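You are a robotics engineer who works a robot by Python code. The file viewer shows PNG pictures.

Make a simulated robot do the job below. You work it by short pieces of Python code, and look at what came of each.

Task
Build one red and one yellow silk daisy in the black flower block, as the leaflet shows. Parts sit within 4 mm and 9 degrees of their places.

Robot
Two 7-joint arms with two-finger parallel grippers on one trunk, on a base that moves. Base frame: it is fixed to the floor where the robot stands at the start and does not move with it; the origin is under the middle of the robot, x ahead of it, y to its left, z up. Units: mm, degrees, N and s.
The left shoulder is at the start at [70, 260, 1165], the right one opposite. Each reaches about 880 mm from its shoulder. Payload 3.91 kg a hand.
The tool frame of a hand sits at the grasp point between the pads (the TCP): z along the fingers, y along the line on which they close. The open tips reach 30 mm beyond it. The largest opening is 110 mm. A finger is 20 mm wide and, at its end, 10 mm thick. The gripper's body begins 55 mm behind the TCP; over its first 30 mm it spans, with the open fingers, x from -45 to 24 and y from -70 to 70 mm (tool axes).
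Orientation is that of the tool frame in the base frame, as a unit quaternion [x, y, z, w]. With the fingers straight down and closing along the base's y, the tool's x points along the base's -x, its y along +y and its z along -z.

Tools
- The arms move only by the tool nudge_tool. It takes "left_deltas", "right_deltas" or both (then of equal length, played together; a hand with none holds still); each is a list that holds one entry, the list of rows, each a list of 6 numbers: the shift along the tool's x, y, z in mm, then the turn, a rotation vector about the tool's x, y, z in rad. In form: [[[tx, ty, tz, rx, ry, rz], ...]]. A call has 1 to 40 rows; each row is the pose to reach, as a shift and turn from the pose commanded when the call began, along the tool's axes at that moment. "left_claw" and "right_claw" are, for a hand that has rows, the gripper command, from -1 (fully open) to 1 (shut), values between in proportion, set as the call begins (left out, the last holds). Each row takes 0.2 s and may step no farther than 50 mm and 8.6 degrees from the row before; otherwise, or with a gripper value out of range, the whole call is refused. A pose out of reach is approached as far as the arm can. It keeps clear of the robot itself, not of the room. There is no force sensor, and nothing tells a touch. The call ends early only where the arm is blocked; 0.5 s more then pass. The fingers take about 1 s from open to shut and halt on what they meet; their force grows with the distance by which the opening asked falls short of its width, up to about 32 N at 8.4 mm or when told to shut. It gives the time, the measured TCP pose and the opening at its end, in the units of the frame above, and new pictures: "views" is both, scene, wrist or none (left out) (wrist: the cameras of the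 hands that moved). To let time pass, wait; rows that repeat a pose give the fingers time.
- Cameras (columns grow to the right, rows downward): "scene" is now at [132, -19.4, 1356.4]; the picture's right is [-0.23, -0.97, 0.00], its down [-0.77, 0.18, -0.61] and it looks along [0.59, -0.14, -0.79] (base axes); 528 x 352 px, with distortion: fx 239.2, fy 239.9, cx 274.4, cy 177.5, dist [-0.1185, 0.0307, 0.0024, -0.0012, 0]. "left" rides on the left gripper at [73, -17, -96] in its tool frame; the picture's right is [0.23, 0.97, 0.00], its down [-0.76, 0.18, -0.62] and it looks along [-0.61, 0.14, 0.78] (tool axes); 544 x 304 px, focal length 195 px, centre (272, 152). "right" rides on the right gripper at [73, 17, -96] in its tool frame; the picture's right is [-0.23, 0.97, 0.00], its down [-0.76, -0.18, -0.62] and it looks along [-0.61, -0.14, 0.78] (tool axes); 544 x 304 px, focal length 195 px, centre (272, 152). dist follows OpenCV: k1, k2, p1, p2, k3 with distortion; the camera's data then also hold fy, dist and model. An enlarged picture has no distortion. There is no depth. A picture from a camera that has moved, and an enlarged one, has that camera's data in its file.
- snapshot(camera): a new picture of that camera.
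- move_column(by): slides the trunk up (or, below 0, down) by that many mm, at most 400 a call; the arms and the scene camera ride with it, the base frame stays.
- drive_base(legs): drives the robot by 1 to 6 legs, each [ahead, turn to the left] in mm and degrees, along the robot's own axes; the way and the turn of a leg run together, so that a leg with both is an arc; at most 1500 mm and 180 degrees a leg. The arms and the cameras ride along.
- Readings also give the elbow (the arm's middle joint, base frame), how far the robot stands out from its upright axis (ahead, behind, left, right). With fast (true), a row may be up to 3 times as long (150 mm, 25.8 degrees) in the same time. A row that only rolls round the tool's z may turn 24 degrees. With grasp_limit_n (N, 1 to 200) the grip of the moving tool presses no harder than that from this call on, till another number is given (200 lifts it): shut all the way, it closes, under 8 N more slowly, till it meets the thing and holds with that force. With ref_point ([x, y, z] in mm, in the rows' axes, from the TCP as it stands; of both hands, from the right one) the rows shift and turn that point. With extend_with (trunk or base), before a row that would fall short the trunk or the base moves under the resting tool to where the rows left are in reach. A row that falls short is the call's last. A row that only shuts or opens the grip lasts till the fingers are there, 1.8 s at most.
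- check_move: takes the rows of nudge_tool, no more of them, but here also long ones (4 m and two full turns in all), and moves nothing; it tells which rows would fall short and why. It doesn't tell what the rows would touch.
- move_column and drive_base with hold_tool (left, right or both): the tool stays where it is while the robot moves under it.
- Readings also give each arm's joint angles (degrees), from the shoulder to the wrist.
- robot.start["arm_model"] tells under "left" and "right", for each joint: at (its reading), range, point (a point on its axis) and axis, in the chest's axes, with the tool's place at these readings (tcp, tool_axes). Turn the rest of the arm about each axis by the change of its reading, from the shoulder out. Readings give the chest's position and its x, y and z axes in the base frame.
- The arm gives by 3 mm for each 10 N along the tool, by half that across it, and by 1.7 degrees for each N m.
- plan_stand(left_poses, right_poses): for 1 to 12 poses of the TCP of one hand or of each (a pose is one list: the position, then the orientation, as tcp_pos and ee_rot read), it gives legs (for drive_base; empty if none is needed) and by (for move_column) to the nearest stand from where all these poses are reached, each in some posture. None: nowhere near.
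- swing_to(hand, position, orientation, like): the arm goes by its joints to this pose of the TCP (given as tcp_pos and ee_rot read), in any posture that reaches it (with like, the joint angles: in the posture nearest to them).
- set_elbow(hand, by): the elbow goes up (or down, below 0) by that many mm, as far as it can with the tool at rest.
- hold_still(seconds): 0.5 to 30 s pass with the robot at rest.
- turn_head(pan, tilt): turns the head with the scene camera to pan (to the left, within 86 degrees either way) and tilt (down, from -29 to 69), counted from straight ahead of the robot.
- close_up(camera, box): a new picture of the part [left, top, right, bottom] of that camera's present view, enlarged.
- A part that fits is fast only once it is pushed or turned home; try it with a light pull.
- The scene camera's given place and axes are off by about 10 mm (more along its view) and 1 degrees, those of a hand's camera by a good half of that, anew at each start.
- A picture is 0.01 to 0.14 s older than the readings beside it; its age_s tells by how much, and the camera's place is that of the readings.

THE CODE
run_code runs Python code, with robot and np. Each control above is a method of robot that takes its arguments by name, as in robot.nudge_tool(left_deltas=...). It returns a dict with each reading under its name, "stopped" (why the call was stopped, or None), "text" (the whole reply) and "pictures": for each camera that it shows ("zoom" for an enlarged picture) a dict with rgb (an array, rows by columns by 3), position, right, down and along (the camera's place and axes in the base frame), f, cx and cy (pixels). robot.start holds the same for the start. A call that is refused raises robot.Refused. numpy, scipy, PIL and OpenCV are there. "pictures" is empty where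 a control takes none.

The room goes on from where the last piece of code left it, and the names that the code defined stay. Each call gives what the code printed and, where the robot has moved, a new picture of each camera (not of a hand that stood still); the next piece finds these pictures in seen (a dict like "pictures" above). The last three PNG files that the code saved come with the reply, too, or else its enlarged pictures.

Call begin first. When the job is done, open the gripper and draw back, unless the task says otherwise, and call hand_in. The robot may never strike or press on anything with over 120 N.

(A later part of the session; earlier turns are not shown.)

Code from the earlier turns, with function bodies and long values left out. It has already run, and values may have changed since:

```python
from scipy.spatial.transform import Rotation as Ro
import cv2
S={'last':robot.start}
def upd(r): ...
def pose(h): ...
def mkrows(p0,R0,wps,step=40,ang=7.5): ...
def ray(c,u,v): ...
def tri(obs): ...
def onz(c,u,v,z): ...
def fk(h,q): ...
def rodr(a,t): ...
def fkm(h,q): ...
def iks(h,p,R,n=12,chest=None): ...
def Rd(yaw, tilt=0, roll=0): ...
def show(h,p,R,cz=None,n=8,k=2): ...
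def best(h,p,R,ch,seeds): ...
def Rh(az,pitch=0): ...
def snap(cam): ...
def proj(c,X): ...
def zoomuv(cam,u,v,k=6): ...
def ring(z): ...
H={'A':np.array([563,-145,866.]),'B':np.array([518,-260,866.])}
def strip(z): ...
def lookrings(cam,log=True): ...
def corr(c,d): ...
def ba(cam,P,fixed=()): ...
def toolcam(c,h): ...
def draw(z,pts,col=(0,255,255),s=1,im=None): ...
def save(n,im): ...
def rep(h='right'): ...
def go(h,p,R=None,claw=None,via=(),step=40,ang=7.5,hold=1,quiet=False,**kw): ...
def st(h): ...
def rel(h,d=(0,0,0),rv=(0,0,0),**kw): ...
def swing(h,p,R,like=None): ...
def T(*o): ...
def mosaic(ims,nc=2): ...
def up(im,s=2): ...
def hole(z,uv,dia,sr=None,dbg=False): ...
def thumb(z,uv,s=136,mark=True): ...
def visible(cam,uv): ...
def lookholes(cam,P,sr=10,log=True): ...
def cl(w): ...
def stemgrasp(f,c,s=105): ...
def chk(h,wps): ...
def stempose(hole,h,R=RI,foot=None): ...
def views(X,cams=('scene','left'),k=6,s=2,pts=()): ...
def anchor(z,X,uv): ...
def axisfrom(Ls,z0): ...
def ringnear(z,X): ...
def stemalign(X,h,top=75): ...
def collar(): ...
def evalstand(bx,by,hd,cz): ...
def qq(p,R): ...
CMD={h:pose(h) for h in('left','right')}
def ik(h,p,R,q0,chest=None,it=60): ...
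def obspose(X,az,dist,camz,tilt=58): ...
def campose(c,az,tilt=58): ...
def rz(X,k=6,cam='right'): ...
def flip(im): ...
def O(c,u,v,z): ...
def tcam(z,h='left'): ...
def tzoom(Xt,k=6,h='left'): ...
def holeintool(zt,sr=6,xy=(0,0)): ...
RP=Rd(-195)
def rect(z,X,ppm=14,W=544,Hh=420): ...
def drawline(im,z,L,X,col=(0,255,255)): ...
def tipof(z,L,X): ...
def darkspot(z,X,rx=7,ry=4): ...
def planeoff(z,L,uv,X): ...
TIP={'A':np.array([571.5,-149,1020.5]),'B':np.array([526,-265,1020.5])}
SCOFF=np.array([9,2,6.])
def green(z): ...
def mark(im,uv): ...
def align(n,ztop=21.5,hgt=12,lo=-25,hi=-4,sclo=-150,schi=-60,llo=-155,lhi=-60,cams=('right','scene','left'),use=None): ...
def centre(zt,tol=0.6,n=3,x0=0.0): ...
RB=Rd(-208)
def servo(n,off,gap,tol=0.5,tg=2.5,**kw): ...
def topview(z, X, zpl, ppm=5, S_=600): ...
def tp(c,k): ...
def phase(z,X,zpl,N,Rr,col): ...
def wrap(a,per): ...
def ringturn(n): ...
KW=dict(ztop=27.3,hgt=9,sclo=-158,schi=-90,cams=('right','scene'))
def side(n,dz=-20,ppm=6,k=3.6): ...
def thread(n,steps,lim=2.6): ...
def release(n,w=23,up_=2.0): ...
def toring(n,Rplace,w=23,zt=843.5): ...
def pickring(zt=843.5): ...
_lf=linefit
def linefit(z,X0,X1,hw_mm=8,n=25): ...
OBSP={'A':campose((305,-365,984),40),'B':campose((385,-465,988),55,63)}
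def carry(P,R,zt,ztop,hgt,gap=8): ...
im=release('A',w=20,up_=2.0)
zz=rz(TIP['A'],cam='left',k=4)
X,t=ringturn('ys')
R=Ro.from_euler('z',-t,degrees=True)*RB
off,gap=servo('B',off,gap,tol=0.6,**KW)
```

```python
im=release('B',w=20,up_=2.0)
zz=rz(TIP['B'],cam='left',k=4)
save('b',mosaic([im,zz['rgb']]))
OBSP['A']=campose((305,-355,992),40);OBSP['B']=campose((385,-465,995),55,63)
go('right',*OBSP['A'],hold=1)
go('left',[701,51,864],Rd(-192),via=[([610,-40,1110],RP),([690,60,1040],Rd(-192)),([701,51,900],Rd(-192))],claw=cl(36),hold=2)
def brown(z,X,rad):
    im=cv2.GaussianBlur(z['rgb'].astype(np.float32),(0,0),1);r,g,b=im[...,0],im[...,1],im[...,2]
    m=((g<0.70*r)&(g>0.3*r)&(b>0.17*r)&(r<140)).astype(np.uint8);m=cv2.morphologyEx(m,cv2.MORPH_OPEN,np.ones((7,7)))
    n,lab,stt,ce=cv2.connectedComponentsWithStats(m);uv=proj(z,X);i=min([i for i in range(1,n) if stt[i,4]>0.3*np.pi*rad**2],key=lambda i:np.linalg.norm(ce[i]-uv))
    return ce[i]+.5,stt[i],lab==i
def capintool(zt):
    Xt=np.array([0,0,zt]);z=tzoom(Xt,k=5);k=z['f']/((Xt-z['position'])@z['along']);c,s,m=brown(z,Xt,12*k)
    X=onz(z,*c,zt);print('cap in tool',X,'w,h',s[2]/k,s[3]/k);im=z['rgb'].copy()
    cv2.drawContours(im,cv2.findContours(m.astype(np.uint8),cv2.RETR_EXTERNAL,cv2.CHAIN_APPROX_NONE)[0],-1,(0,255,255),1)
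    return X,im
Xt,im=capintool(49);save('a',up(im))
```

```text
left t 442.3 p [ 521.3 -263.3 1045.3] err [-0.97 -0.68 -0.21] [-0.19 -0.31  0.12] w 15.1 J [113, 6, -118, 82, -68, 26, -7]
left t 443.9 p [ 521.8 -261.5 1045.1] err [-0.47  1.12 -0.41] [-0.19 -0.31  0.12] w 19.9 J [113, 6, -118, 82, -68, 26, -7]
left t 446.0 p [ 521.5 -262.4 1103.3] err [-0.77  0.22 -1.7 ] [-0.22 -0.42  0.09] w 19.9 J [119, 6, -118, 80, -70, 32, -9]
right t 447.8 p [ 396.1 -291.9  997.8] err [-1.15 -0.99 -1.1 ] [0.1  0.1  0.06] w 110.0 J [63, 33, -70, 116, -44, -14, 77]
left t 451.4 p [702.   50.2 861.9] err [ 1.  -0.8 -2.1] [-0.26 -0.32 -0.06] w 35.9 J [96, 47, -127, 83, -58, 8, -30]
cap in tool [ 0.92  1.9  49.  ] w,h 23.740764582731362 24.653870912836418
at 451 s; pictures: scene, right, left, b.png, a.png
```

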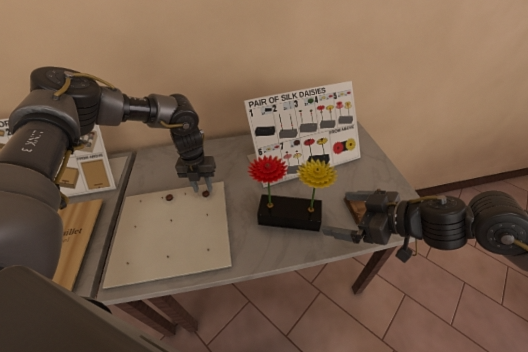

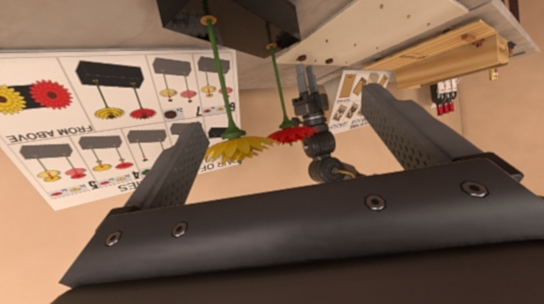

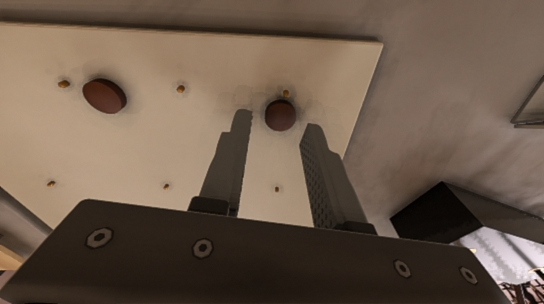

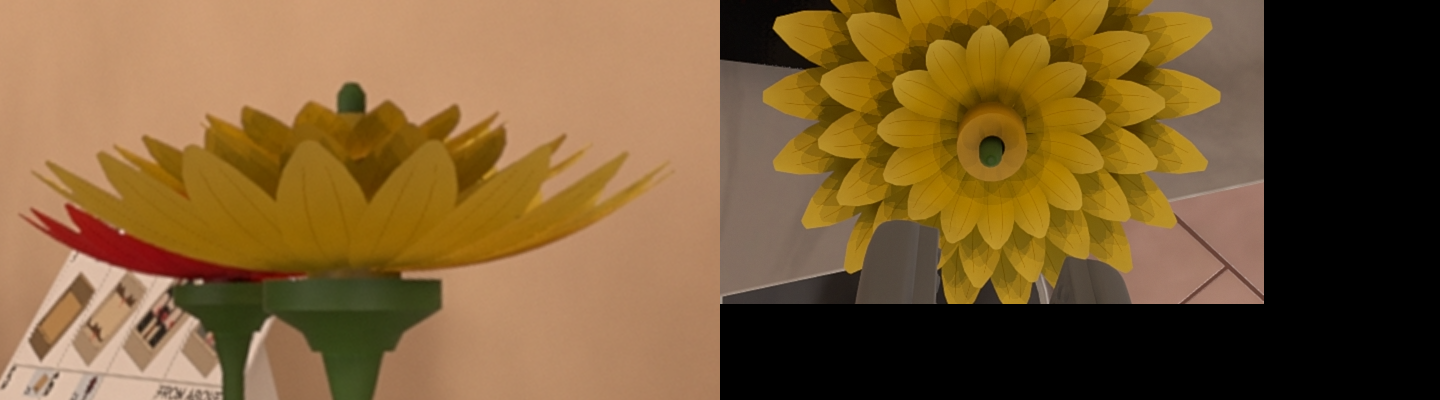

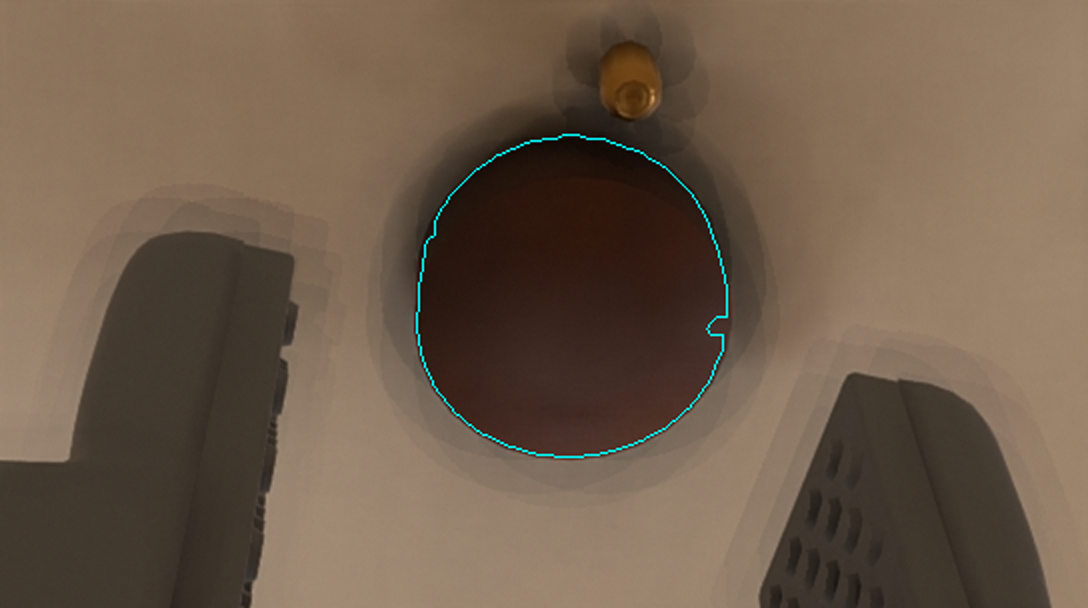

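```python
def pickcap(Xt,zt=841.8):
    R=CMD['left'][1];rel('left',R.apply([Xt[0]-0.8,Xt[1]+0.4,0])+[0,0,-14],step=6,hold=2)
    Xt,im0=capintool(36.5)
    p,R=CMD['left'];d_=R.apply([Xt[0],Xt[1]+0.4,0]);go('left',[p[0]+d_[0],p[1]+d_[1],zt],step=3,hold=2)
    Xt,im0=capintool(29)
    rel('left',claw=1,hold=7,grasp_limit_n=20)
    rel('left',[0,0,30],step=6,hold=1);Xt,im1=capintool(29)
    p,R=CMD['left'];z3=rect(rz(p-[0,0,28]),p-[0,0,28],ppm=7,W=544,Hh=304)
    save('a',mosaic([im0,im1,z3['rgb']]))
pickcap(Xt)
```

```text
left t 452.4 p [701.6  47.6 849.1] err [ 0.96 -1.13 -0.9 ] [-0.26 -0.32 -0.06] w 35.9 J [94, 46, -127, 81, -56, 8, -30]
cap in tool [-0.9  -0.42 36.5 ] w,h 23.897880450744065 24.182379027538637
left t 453.5 p [701.   48.9 840.5] err [ 1.24 -0.04 -1.3 ] [-0.26 -0.32 -0.06] w 35.9 J [93, 46, -127, 81, -56, 7, -30]
cap in tool [ 0.25  0.6  29.  ] w,h 24.395592888102303 24.259304659677152
left t 455.9 p [701.4  48.9 840.2] err [ 1.64 -0.04 -1.6 ] [-0.26 -0.32 -0.06] w 22.9 J [93, 46, -127, 81, -56, 7, -30]
left t 457.3 p [700.   48.6 870.9] err [ 0.24 -0.34 -0.9 ] [-0.26 -0.32 -0.06] w 22.9 J [97, 48, -126, 84, -59, 8, -29]
cap in tool [ 0.31  0.14 29.  ] w,h 23.71415174597654 23.986728202826846
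at 457 s; pictures: scene, left, a.png
```

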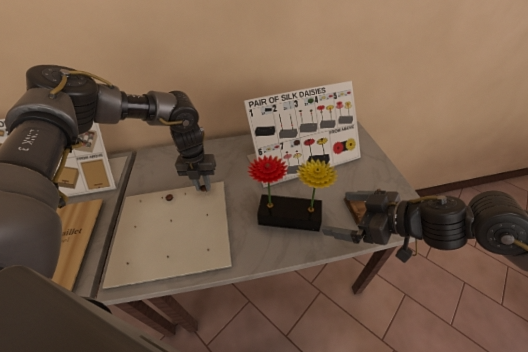

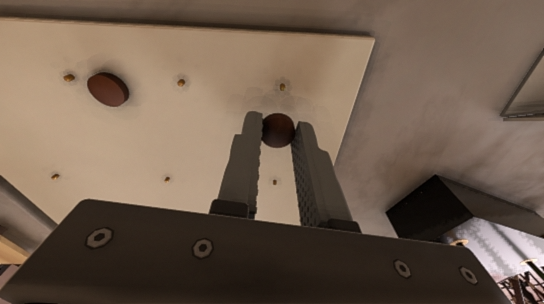

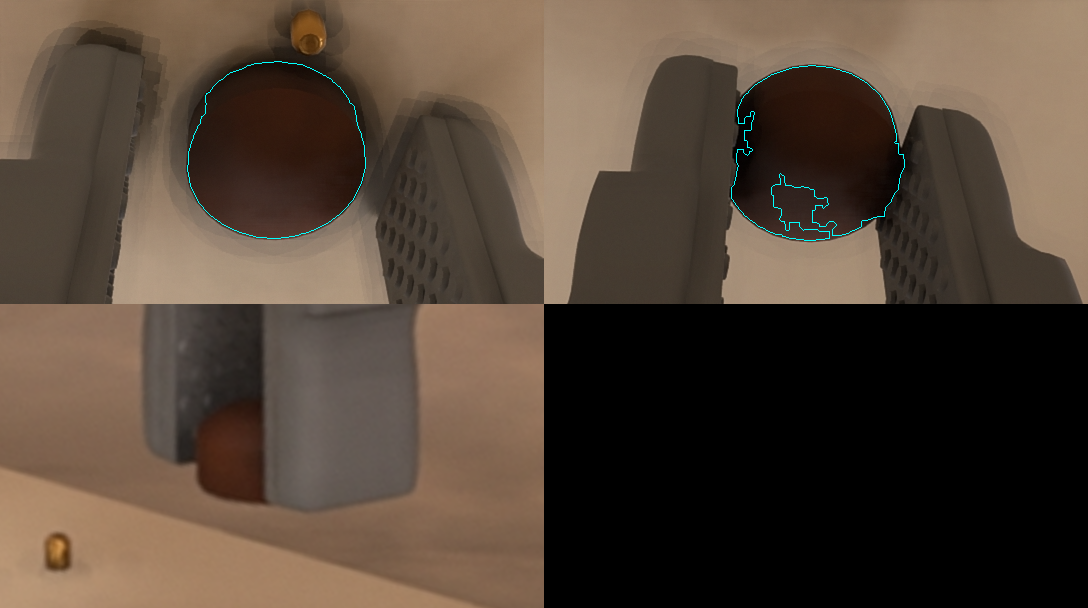

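```python
carry([568,-146.5],RP,0,23,9,gap=8)
KC=dict(ztop=23,hgt=9,lo=-3.5,hi=-1.5,sclo=-158,schi=-90,cams=('right','scene'))
off,gap=align('A',**KC)
X=TIP['A'];save('b',rect(rz(X,k=6),X,ppm=14,W=1000,Hh=600)['rgb'])
z=rz(X+SCOFF,cam='scene',k=6);save('c',rect(z,X+SCOFF,ppm=10,W=700,Hh=600)['rgb'])
```

```text
left t 464.9 p [ 570.2 -146.8 1058.7] err [ 2.2 -0.3 -3.3] [ 0.    0.   -0.06] w 22.9 J [118, 24, -121, 98, -68, 23, 2]
right: n [ 0.62 -0.79] off -0.22 gap 11.76 tipz 1016.6 holew 6.8 contrast 0.58 fit 6 botz-cmd -1.6
OFFSET None gap 11.76
at 465 s; pictures: scene, left, a.png, b.png, c.png
```

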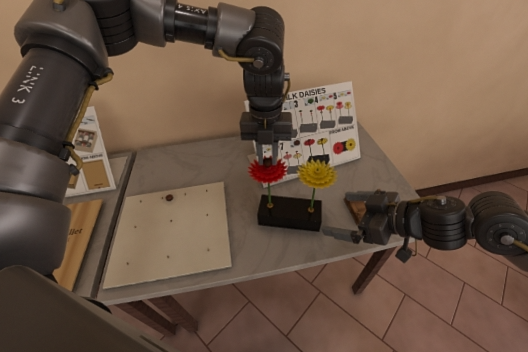

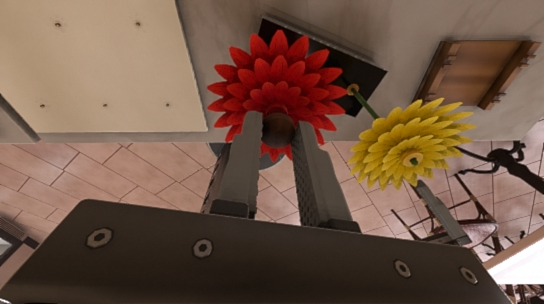

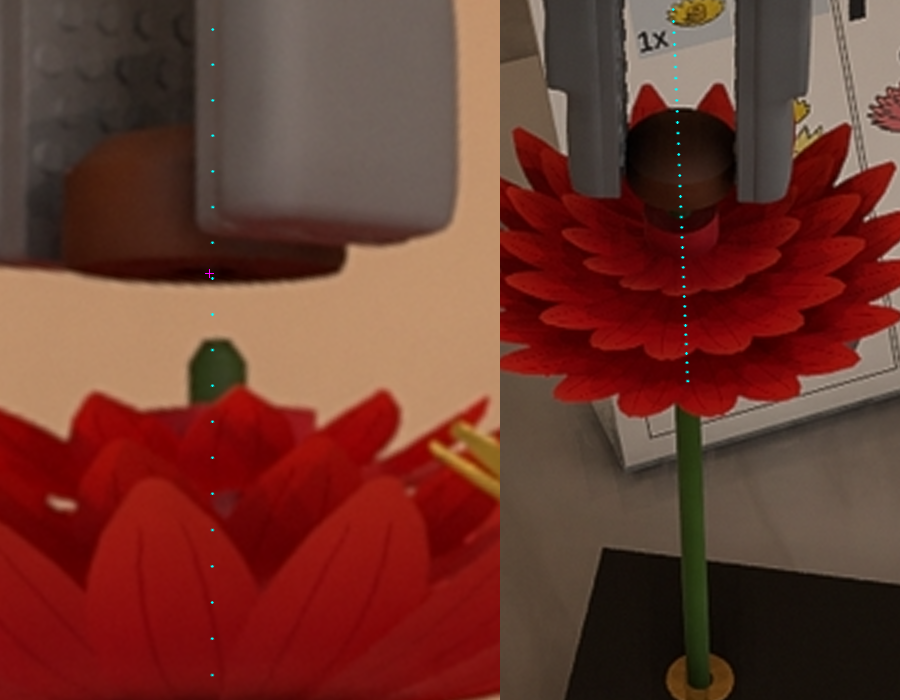

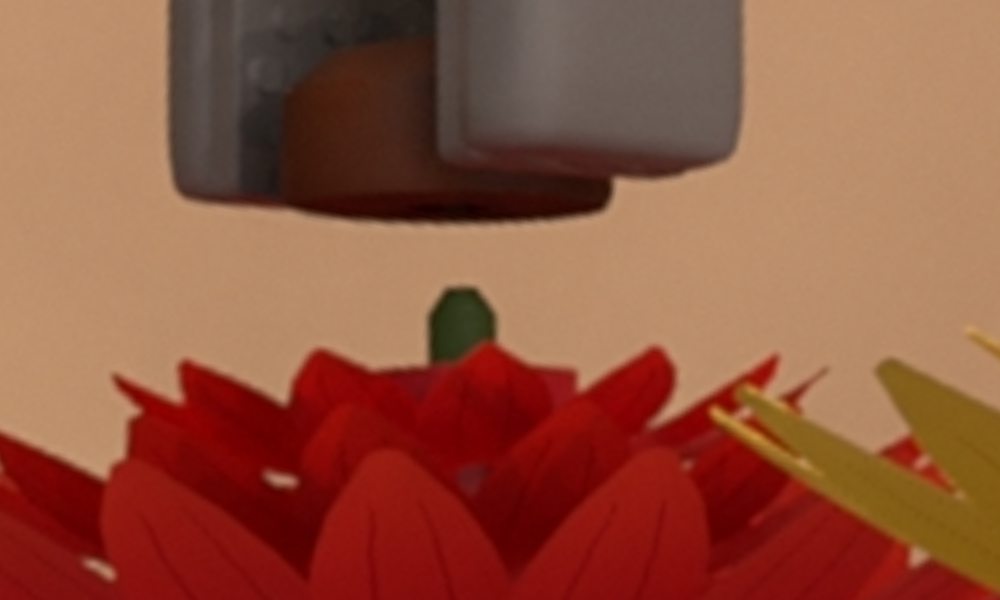

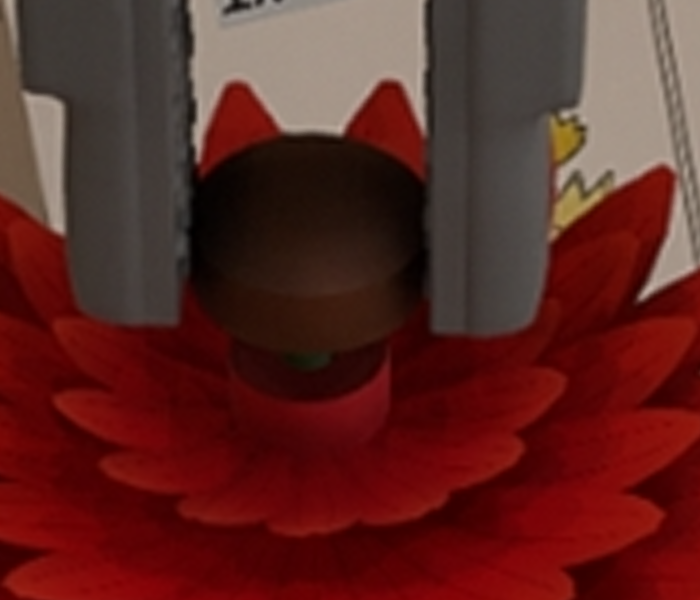

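```python
def capview(n):
    X=TIP[n];a=rect(rz(X,k=6),X,ppm=20,W=760,Hh=560)['rgb']
    b=rect(rz(X+SCOFF,cam='scene',k=6),X+SCOFF,ppm=12,W=600,Hh=560)['rgb'];b=np.clip(b*1.5,0,255).astype(np.uint8)
    for im in(a,b):
        for u in range(0,im.shape[1],20):im[:8 if u%100 else 20,u]=(0,255,255)
    return np.hstack([a,b])
rel('left',[1.7,-0.1,-3.3],step=3,hold=2)
save('a',capview('A'))
```

```text
left t 465.9 p [ 571.1 -147.2 1056.6] err [ 1.4 -0.6 -2.1] [ 0.    0.   -0.06] w 22.9 J [118, 24, -121, 98, -68, 22, 2]
at 466 s; pictures: scene, a.png
```

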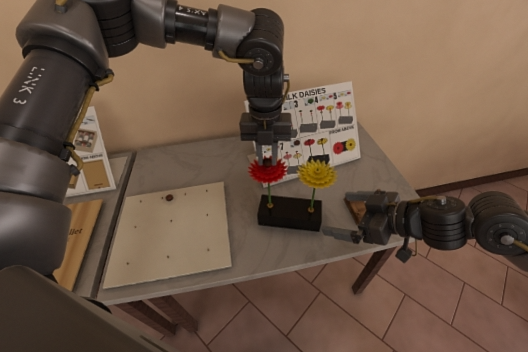

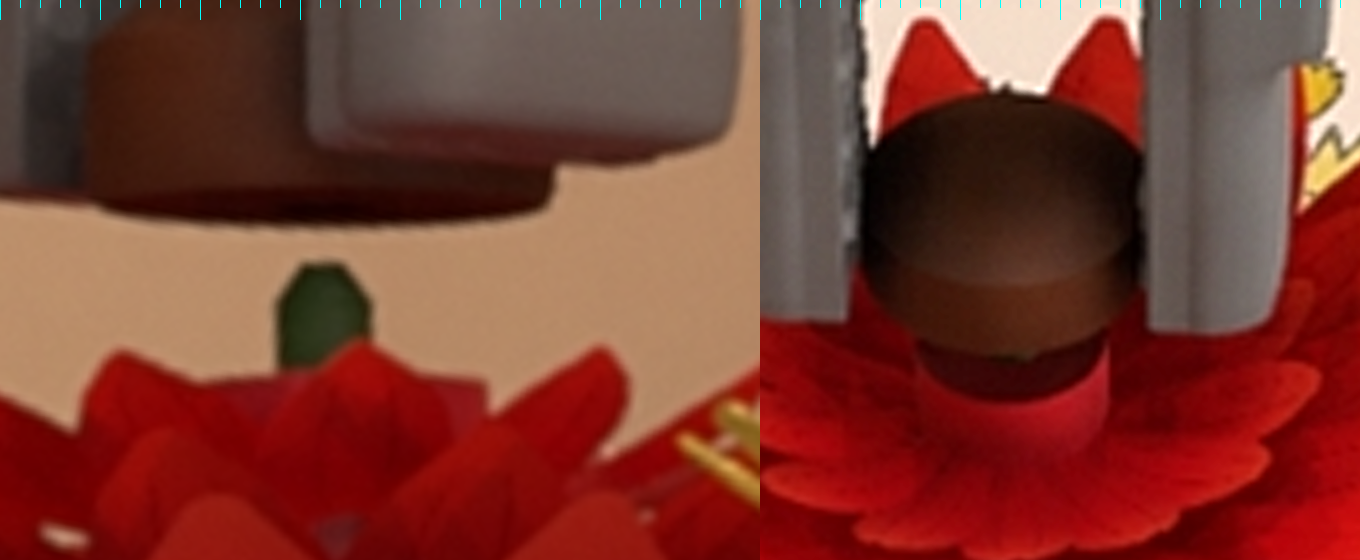

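```python
def capside(n):
    X=TIP[n];return rect(rz(X,k=6),X,ppm=12,W=560,Hh=400)['rgb']
ims=[]
for d_ in ([-0.1,-0.3,-4.5],[0,0,-2.5],[0,0,-2.5],[0,0,-2]):
    rel('left',d_,step=2,hold=2);ims.append(capside('A'))
    if pose('left')[0][2]-CMD['left'][0][2]>1.5:break
save('a',mosaic(ims))
```

```text
left t 467.0 p [ 570.7 -146.9 1051.3] err [ 1.1  0.  -2.9] [ 0.    0.   -0.06] w 22.9 J [117, 24, -121, 98, -68, 22, 2]
left t 467.9 p [ 570.6 -147.2 1050.3] err [ 1.  -0.3 -1.4] [ 0.    0.   -0.06] w 22.9 J [117, 24, -121, 98, -68, 22, 2]
left t 468.8 p [ 571.  -147.6 1048.9] err [ 1.4 -0.7 -0.3] [ 0.    0.   -0.06] w 22.9 J [117, 24, -121, 98, -67, 21, 2]
left t 469.7 p [ 571.  -147.1 1049.1] err [ 1.4 -0.2  1.9] [-0.36 -0.07  0.07] w 22.9 J [117, 24, -121, 98, -67, 21, 2]
at 470 s; pictures: scene, left, a.png
```

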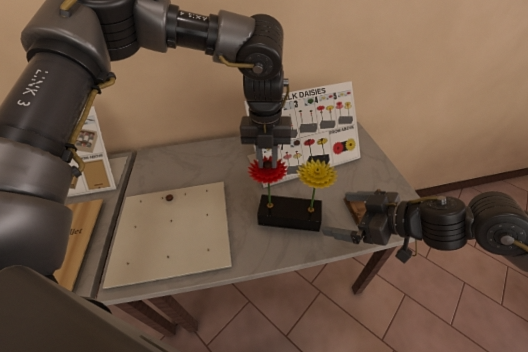

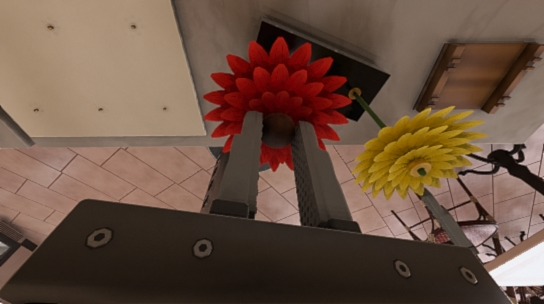

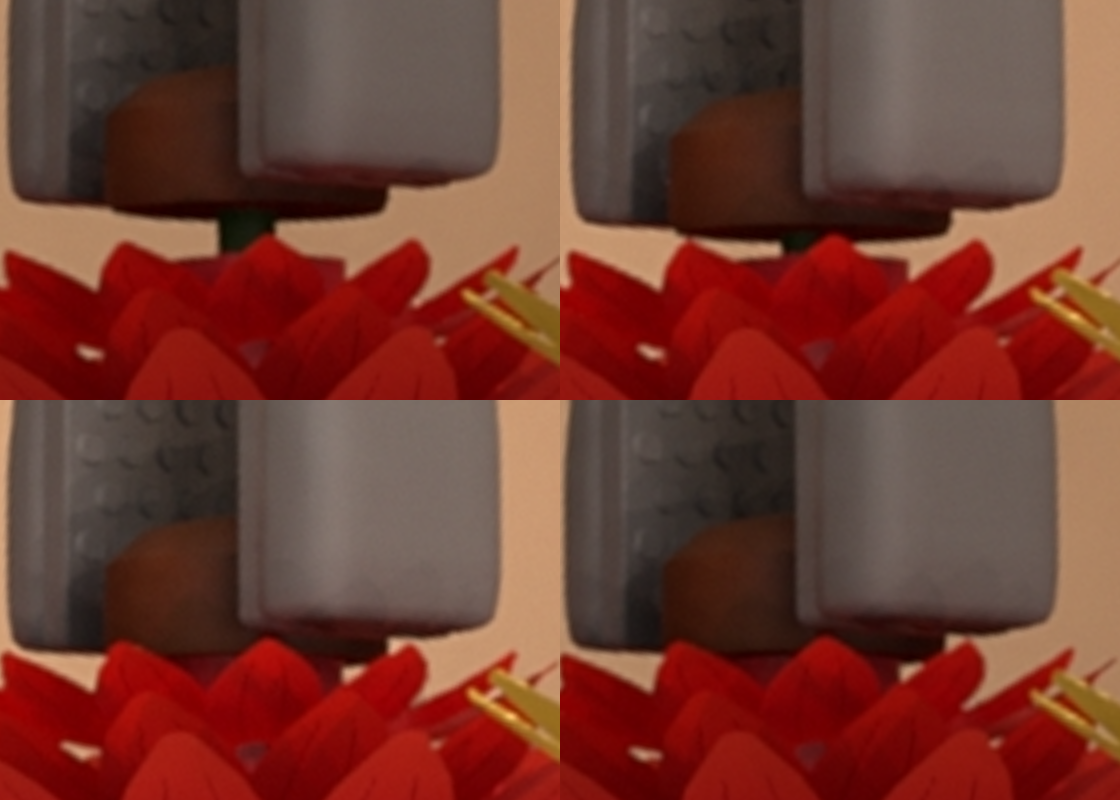

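```python
def tall(n):
    X=TIP[n]+[0,0,-20];return rect(rz(X,k=4),X,ppm=8,W=400,Hh=640)['rgb']
ims=[]
for dz in(-1.5,5.5,3.5):
    rel('left',[0,0,dz],step=2,hold=2);ims.append(tall('A'))
save('a',np.hstack(ims))
```

```text
left t 470.4 p [ 570.5 -147.7 1048.9] err [ 0.9 -0.8  3.2] [-0.48 -0.17  0.07] w 22.9 J [117, 24, -121, 98, -67, 21, 2]
left t 471.5 p [ 569.1 -147.3 1049.8] err [-0.5 -0.4 -1.4] [-0.23  0.03  0.07] w 22.9 J [117, 24, -121, 98, -68, 21, 2]
left t 472.4 p [ 570.  -148.6 1054. ] err [ 0.4 -1.7 -0.7] [-0.23  0.03  0.07] w 22.9 J [117, 24, -121, 98, -68, 22, 2]
at 472 s; pictures: scene, left, a.png
```

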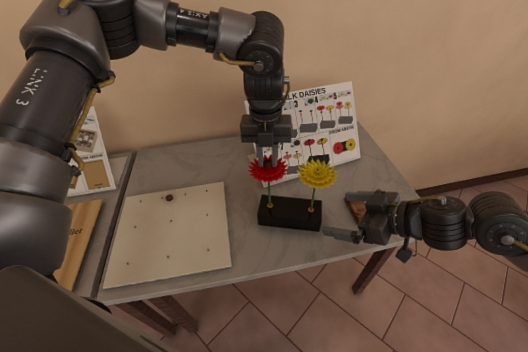

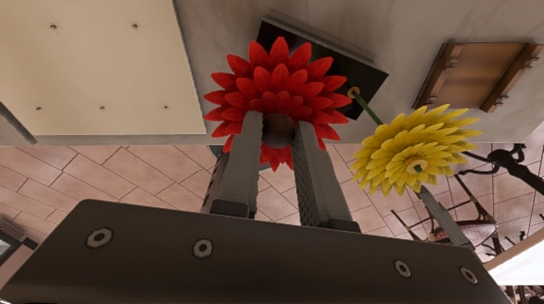

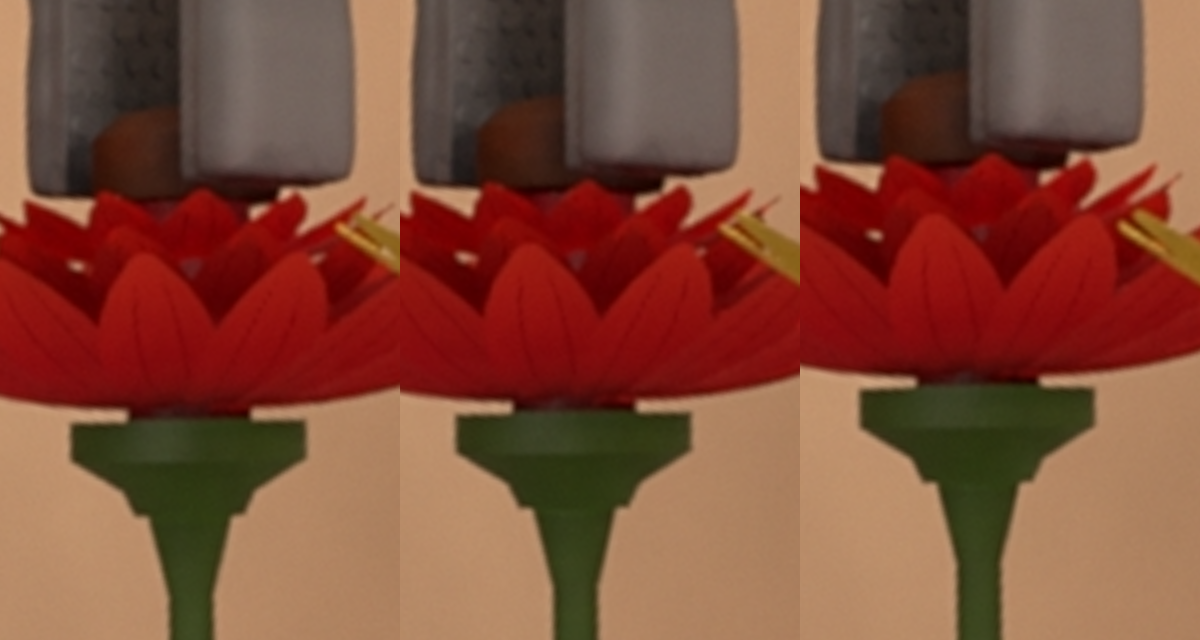

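```python
rel('left',[0.5,-0.3,-6.0],step=2,hold=2);ims=[tall('A')]
rel('left',[0,0,1.8],hold=1)
rel('left',claw=cl(31),hold=4)
rel('left',[0,0,15],step=4,hold=0)
go('left',[570,-147,1110],step=15);ims.append(tall('A'))
save('b',np.hstack(ims))
go('right',*OBSP['B'],hold=1,quiet=True)
RG=Rd(-105)
go('left',[716,174,864],RG,via=[([630,0,1110],RP),([690,140,1020],Rd(-140)),([716,174,900],RG)],claw=cl(36),hold=2)
Xt,im=capintool(50.5);save('a',up(im))
```

```text
left t 473.7 p [ 570.  -148.3 1048.5] err [-0.1 -1.1 -0.2] [-0.36 -0.07  0.07] w 22.9 J [117, 24, -121, 98, -68, 21, 2]
left t 474.5 p [ 570.3 -148.1 1048.6] err [ 0.2 -0.9 -1.9] [-0.23  0.03  0.07] w 22.9 J [117, 24, -121, 98, -68, 21, 2]
left t 476.1 p [ 570.5 -148.2 1048.4] err [ 0.4 -1.  -2.1] [-0.23  0.03  0.07] w 30.8 J [117, 24, -121, 98, -68, 21, 2]
left t 477.2 p [ 572.1 -147.5 1063.7] err [ 2.  -0.3 -1.8] [-0.34  0.04  0.07] w 30.8 J [118, 24, -120, 98, -69, 23, 2]
left t 478.2 p [ 570.4 -148.5 1108.7] err [ 0.4 -1.5 -1.3] [-0.34  0.04  0.07] w 30.8 J [124, 23, -120, 96, -70, 29, 0]
left t 483.7 p [717.5 173.3 865.8] err [ 1.5 -0.7  1.8] [ 0.07 -0.09  0.05] w 35.9 J [98, 61, -128, 82, -60, 8, 43]
cap in tool [ 0.93 -3.24 50.5 ] w,h 23.77337305351666 24.233502854552466
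at 484 s; pictures: scene, right, left, b.png, a.png
```

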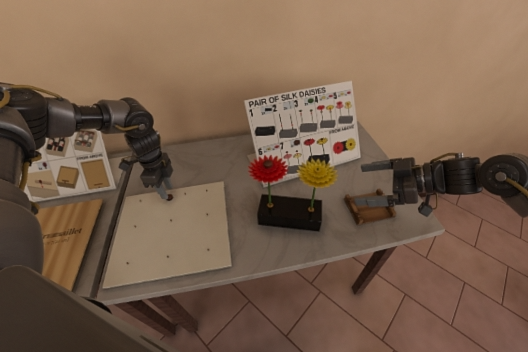

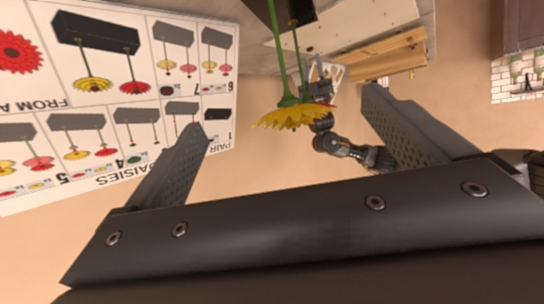

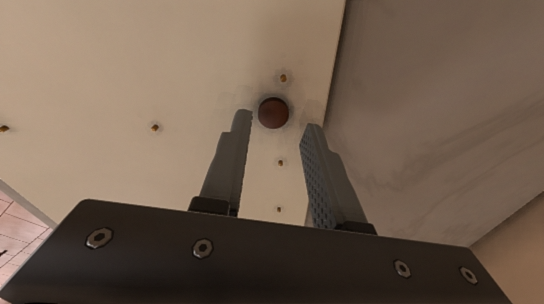

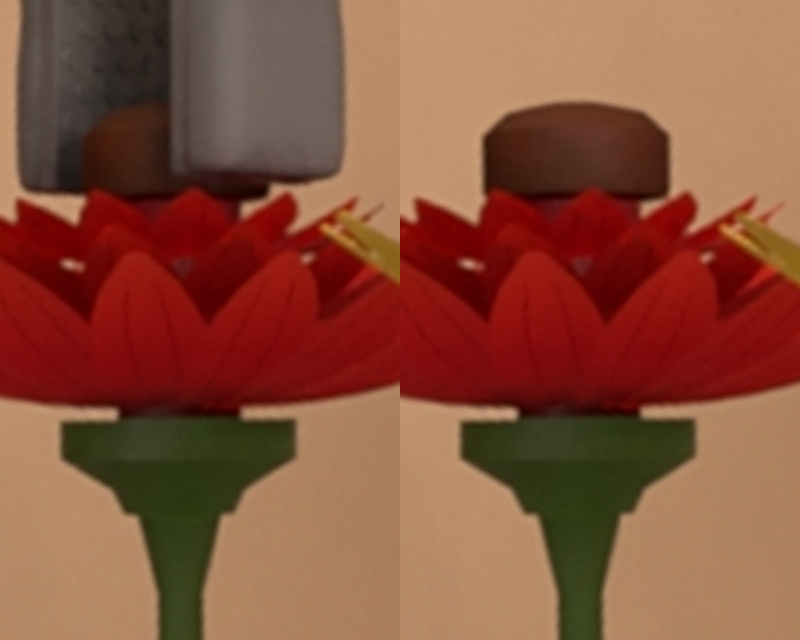

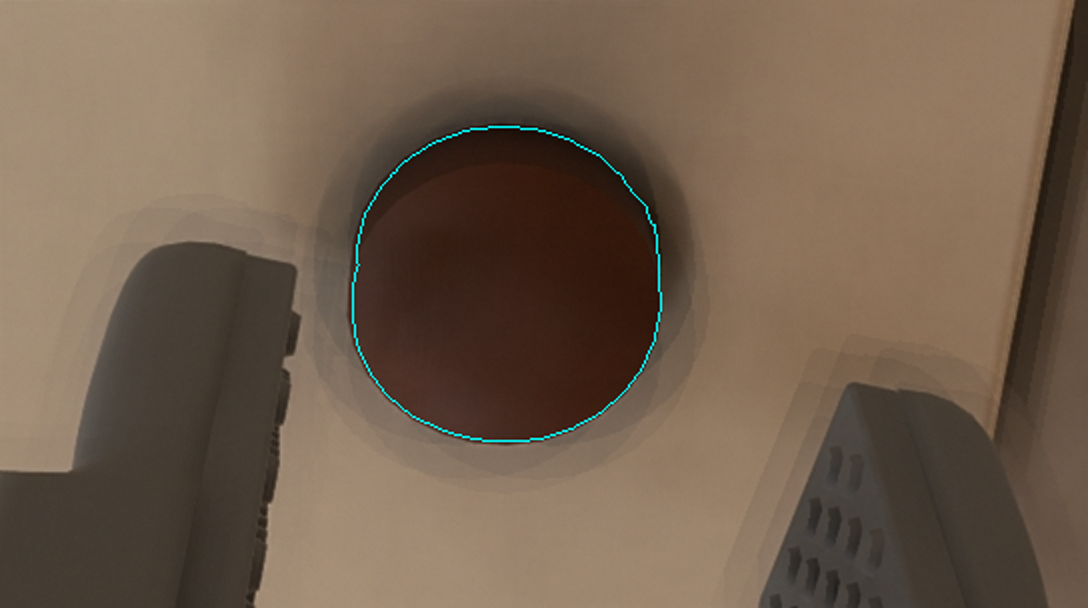

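```python
R=CMD['left'][1];rel('left',R.apply([Xt[0]-0.8,Xt[1]+0.4,0])+[0,0,-15],step=6,hold=2)
e1=pose('left')[0][2]-CMD['left'][0][2]
Xt,im0=capintool(pose('left')[0][2]-811.5)
rel('left',R.apply([Xt[0],Xt[1]+0.4,0])+[0,0,-4],step=2,hold=2)
e2=pose('left')[0][2]-CMD['left'][0][2]
p,R=CMD['left'];go('left',[p[0],p[1],840.9-(e1+e2)/2],step=2,hold=2)
Xt,im0=capintool(29)
rel('left',claw=1,hold=7,grasp_limit_n=20)
rel('left',[0,0,30],step=6,hold=1);Xt,im1=capintool(29)
assert 21<S['last']['left_grip_width']<25
save('b',mosaic([im0,im1]))
go('left',[690,140,960],Rd(-160),step=22)
carry([522,-263],RB,0,23,9,gap=9)
save('a',capview('B'))
```

```text
left t 484.7 p [714.  173.9 847.4] err [ 0.71 -0.97 -1.6 ] [ 0.23 -0.11  0.05] w 35.9 J [95, 61, -128, 82, -58, 7, 42]
cap in tool [-0.93 -0.91 35.9 ] w,h 23.817763804718584 23.817763804718584
left t 486.0 p [714.  173.5 842.9] err [ 1.44 -0.6  -2.1 ] [ 0.07 -0.09  0.05] w 35.9 J [94, 61, -127, 81, -57, 7, 43]
left t 486.9 p [713.5 173.5 840.5] err [ 0.94 -0.6  -2.25] [ 0.07 -0.09  0.05] w 35.9 J [94, 61, -127, 81, -57, 7, 43]
cap in tool [ 0.79 -0.16 29.  ] w,h 23.850439974401695 23.71415174597654
left t 489.5 p [713.5 173.5 840.1] err [ 0.94 -0.6  -2.65] [ 0.07 -0.09  0.05] w 22.6 J [94, 61, -127, 81, -57, 7, 43]
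left t 490.9 p [713.2 171.6 871.8] err [ 0.64 -2.5  -0.95] [ 0.07 -0.09  0.05] w 22.6 J [98, 62, -126, 84, -61, 7, 43]
cap in tool [ 1.21  0.21 29.  ] w,h 22.896422375425626 23.71415174597654
left t 492.9 p [690.9 140.8 959.3] err [ 0.9  0.8 -0.7] [-0.25  0.07 -0.3 ] w 22.6 J [110, 63, -124, 94, -73, 8, -5]
left t 501.4 p [ 521.4 -263.8 1061.3] err [-0.6 -0.8 -1.7] [-0.19 -0.31  0.23] w 22.6 J [114, 6, -117, 82, -69, 27, -7]
at 501 s; pictures: scene, left, b.png, a.png
```

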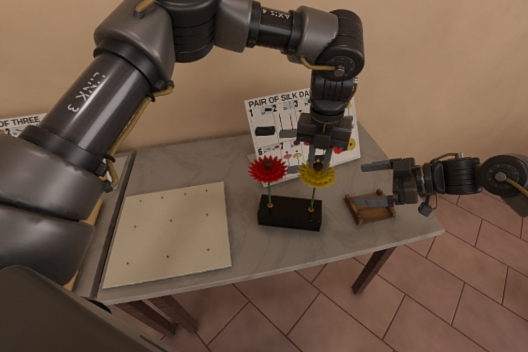

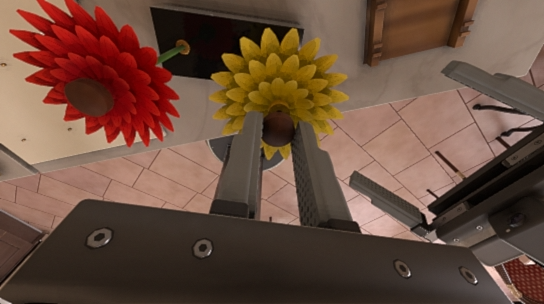

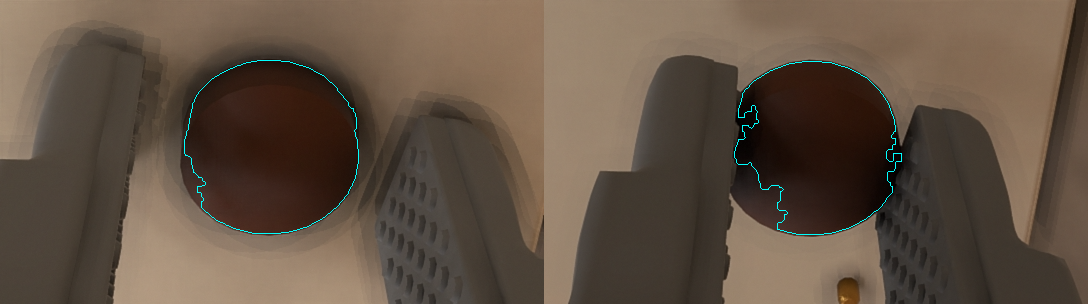

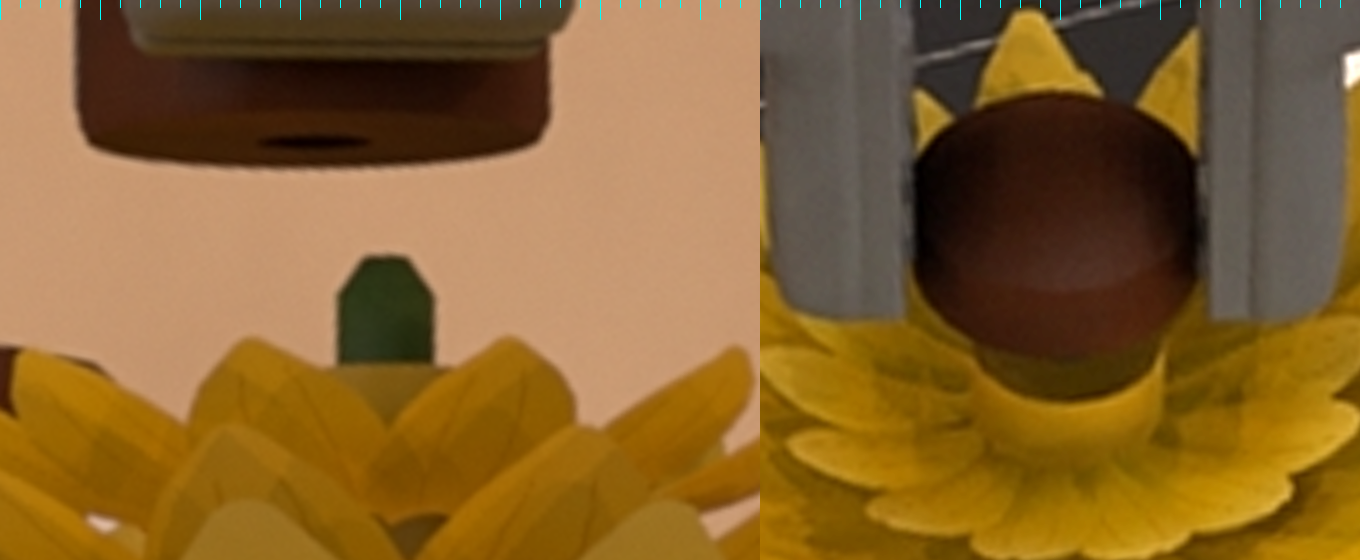

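```python
rel('left',[2.8,-2.4,-3.0],step=3,hold=2)
align('B',**KC)
save('b',capview('B'))
```

```text
left t 502.3 p [ 524.9 -265.2 1057.8] err [ 0.1  0.2 -2.2] [-0.19 -0.31  0.23] w 22.6 J [114, 6, -118, 81, -69, 27, -8]
right: n [ 0.82 -0.58] off 0.46 gap 9.48 tipz 1016.6 holew 5.3 contrast 0.34 fit 25 botz-cmd -1.9
OFFSET None gap 9.48
at 502 s; pictures: scene, left, a.png, b.png
```

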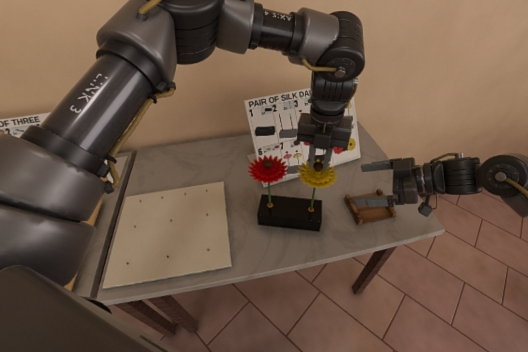

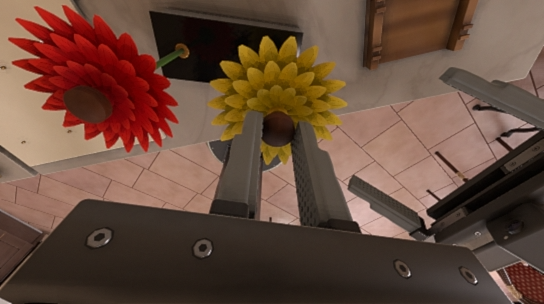

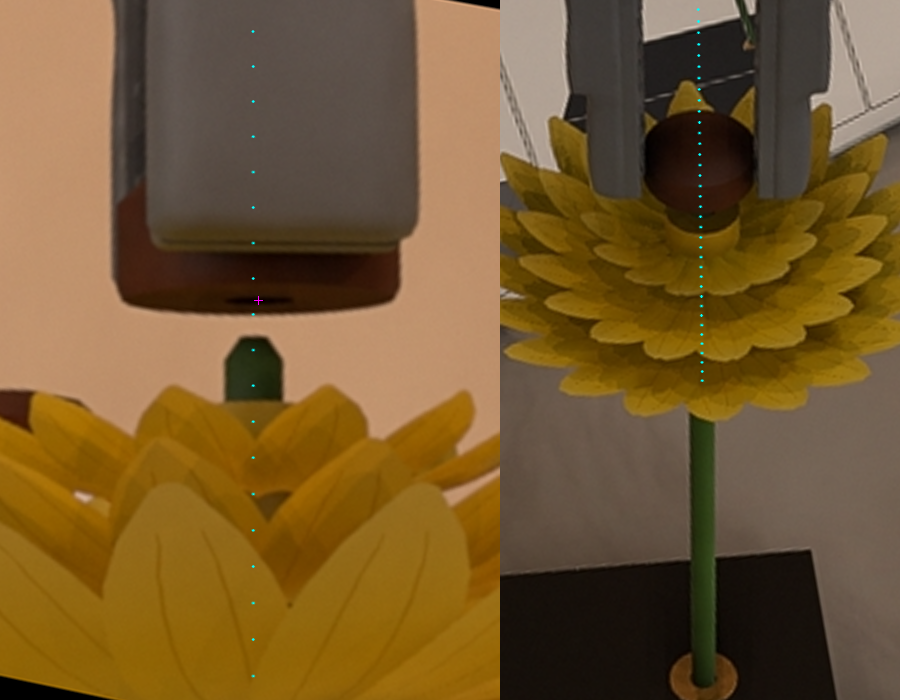

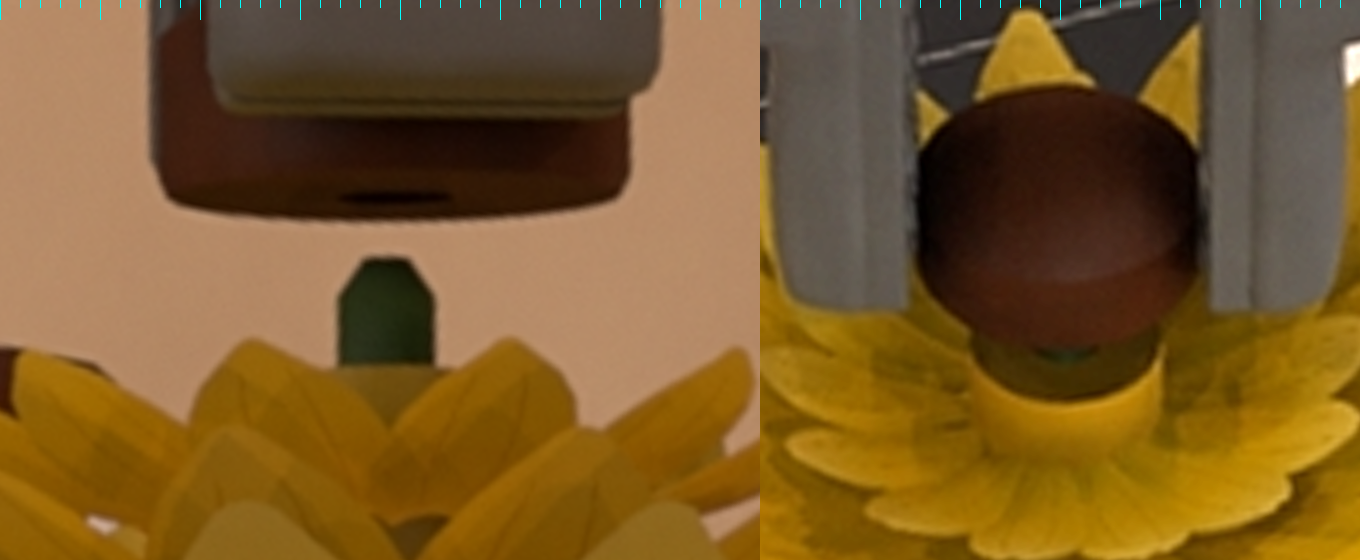

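```python
ims=[]
for d_ in ([-0.6,-0.1,-4.8],[0,0,-2.5],[0,0,-2.5],[0,0,-2],[0,0,-1.5]):
    rel('left',d_,step=2,hold=2);ims.append(capside('B'))
    if pose('left')[0][2]-CMD['left'][0][2]>2.3:break
save('a',mosaic(ims[:1]+ims[-3:]))
```

```text
left t 503.4 p [ 525.4 -266.7 1053.9] err [ 1.2 -1.2 -1.3] [-0.19 -0.31  0.23] w 22.6 J [114, 6, -118, 81, -69, 27, -8]
left t 504.5 p [ 524.9 -266.5 1051.1] err [ 0.7 -1.  -1.6] [-0.19 -0.31  0.23] w 22.6 J [113, 6, -118, 81, -69, 26, -8]
left t 505.4 p [ 524.9 -265.7 1049. ] err [ 0.7 -0.2 -1.2] [-0.19 -0.31  0.23] w 22.6 J [113, 6, -118, 81, -69, 26, -8]
left t 506.1 p [ 524.6 -265.9 1049.1] err [ 0.4 -0.4  0.9] [-0.22 -0.42  0.23] w 22.6 J [113, 6, -118, 81, -69, 26, -8]
left t 506.8 p [ 524.7 -266.  1049.8] err [ 0.5 -0.5  3.1] [-0.22 -0.42  0.23] w 22.6 J [113, 6, -118, 81, -69, 26, -8]
at 507 s; pictures: scene, left, a.png
```

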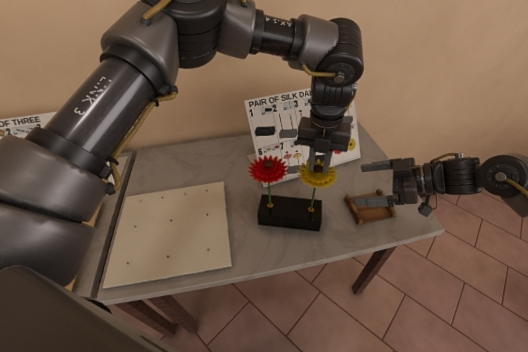

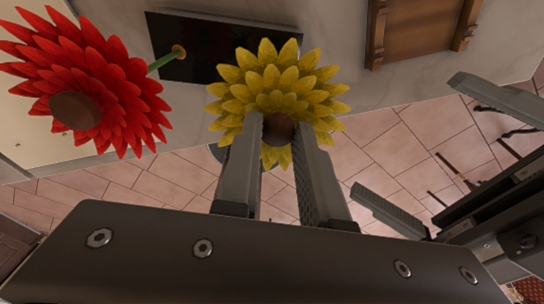

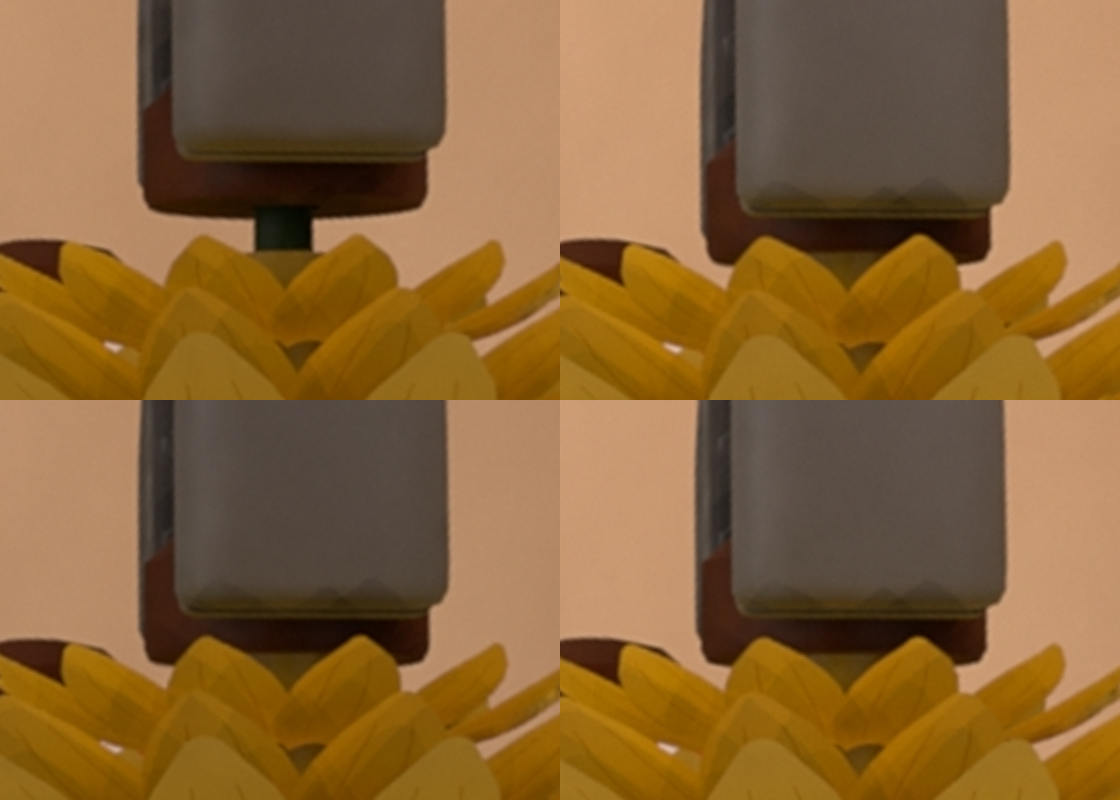

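```python
ims=[tall('B')]
for d_ in([0,0,5],[0,0,3.5],[-1.2,0.5,-6.3],[0,0,1.8]):
    rel('left',d_,step=2,hold=2);ims.append(tall('B'))
save('a',np.hstack([ims[0],ims[2],ims[4]]))
def lean(n,cams=('right','scene')):
    Ls=[];X=H[n]
    for cam in cams:
        o=SCOFF if cam=='scene' else 0
        z=rz(X+o+[0,0,50],cam=cam,k=5 if cam=='scene' else 2)
        L=_lf(z,X+o+[0,0,8],X+o+[0,0,75 if cam=='scene' else 105],8,60);N=L['N'];s=np.linalg.norm(N[:2])
        print(n,cam,'n',N[:2]/s,'lean deg %.2f'%np.degrees(-N[2]/s),L['n']);Ls.append(L)
    sl=axisfrom(Ls,X[2])[1];print(n,'top offset at 190mm',sl*190);return sl
lean('B');lean('A')
```

```text
left t 507.9 p [ 524.3 -266.8 1050.5] err [ 0.1 -1.3 -1.2] [-0.22 -0.42  0.34] w 22.6 J [113, 6, -118, 81, -69, 26, -8]
left t 508.8 p [ 525.4 -266.8 1054.8] err [ 1.2 -1.3 -0.4] [-0.22 -0.42  0.34] w 22.6 J [114, 6, -118, 80, -69, 27, -8]
left t 510.1 p [ 523.7 -265.8 1049.9] err [ 0.7 -0.8  1. ] [-0.33 -0.39  0.34] w 22.6 J [113, 6, -117, 81, -69, 26, -8]
left t 510.9 p [ 523.8 -265.6 1050. ] err [ 0.8 -0.6 -0.7] [-0.33 -0.39  0.34] w 22.6 J [113, 6, -117, 81, -69, 26, -8]
B right n [ 0.82 -0.58] lean deg -0.27 32
B scene n [-0.46 -0.89] lean deg -0.51 58
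B top offset at 190mm [0.2  1.81]
A right n [ 0.86 -0.51] lean deg -0.40 48
A scene n [0.18 0.98] lean deg 1.24 58
A top offset at 190mm [0.84 4.03]
at 511 s; pictures: scene, a.png
```

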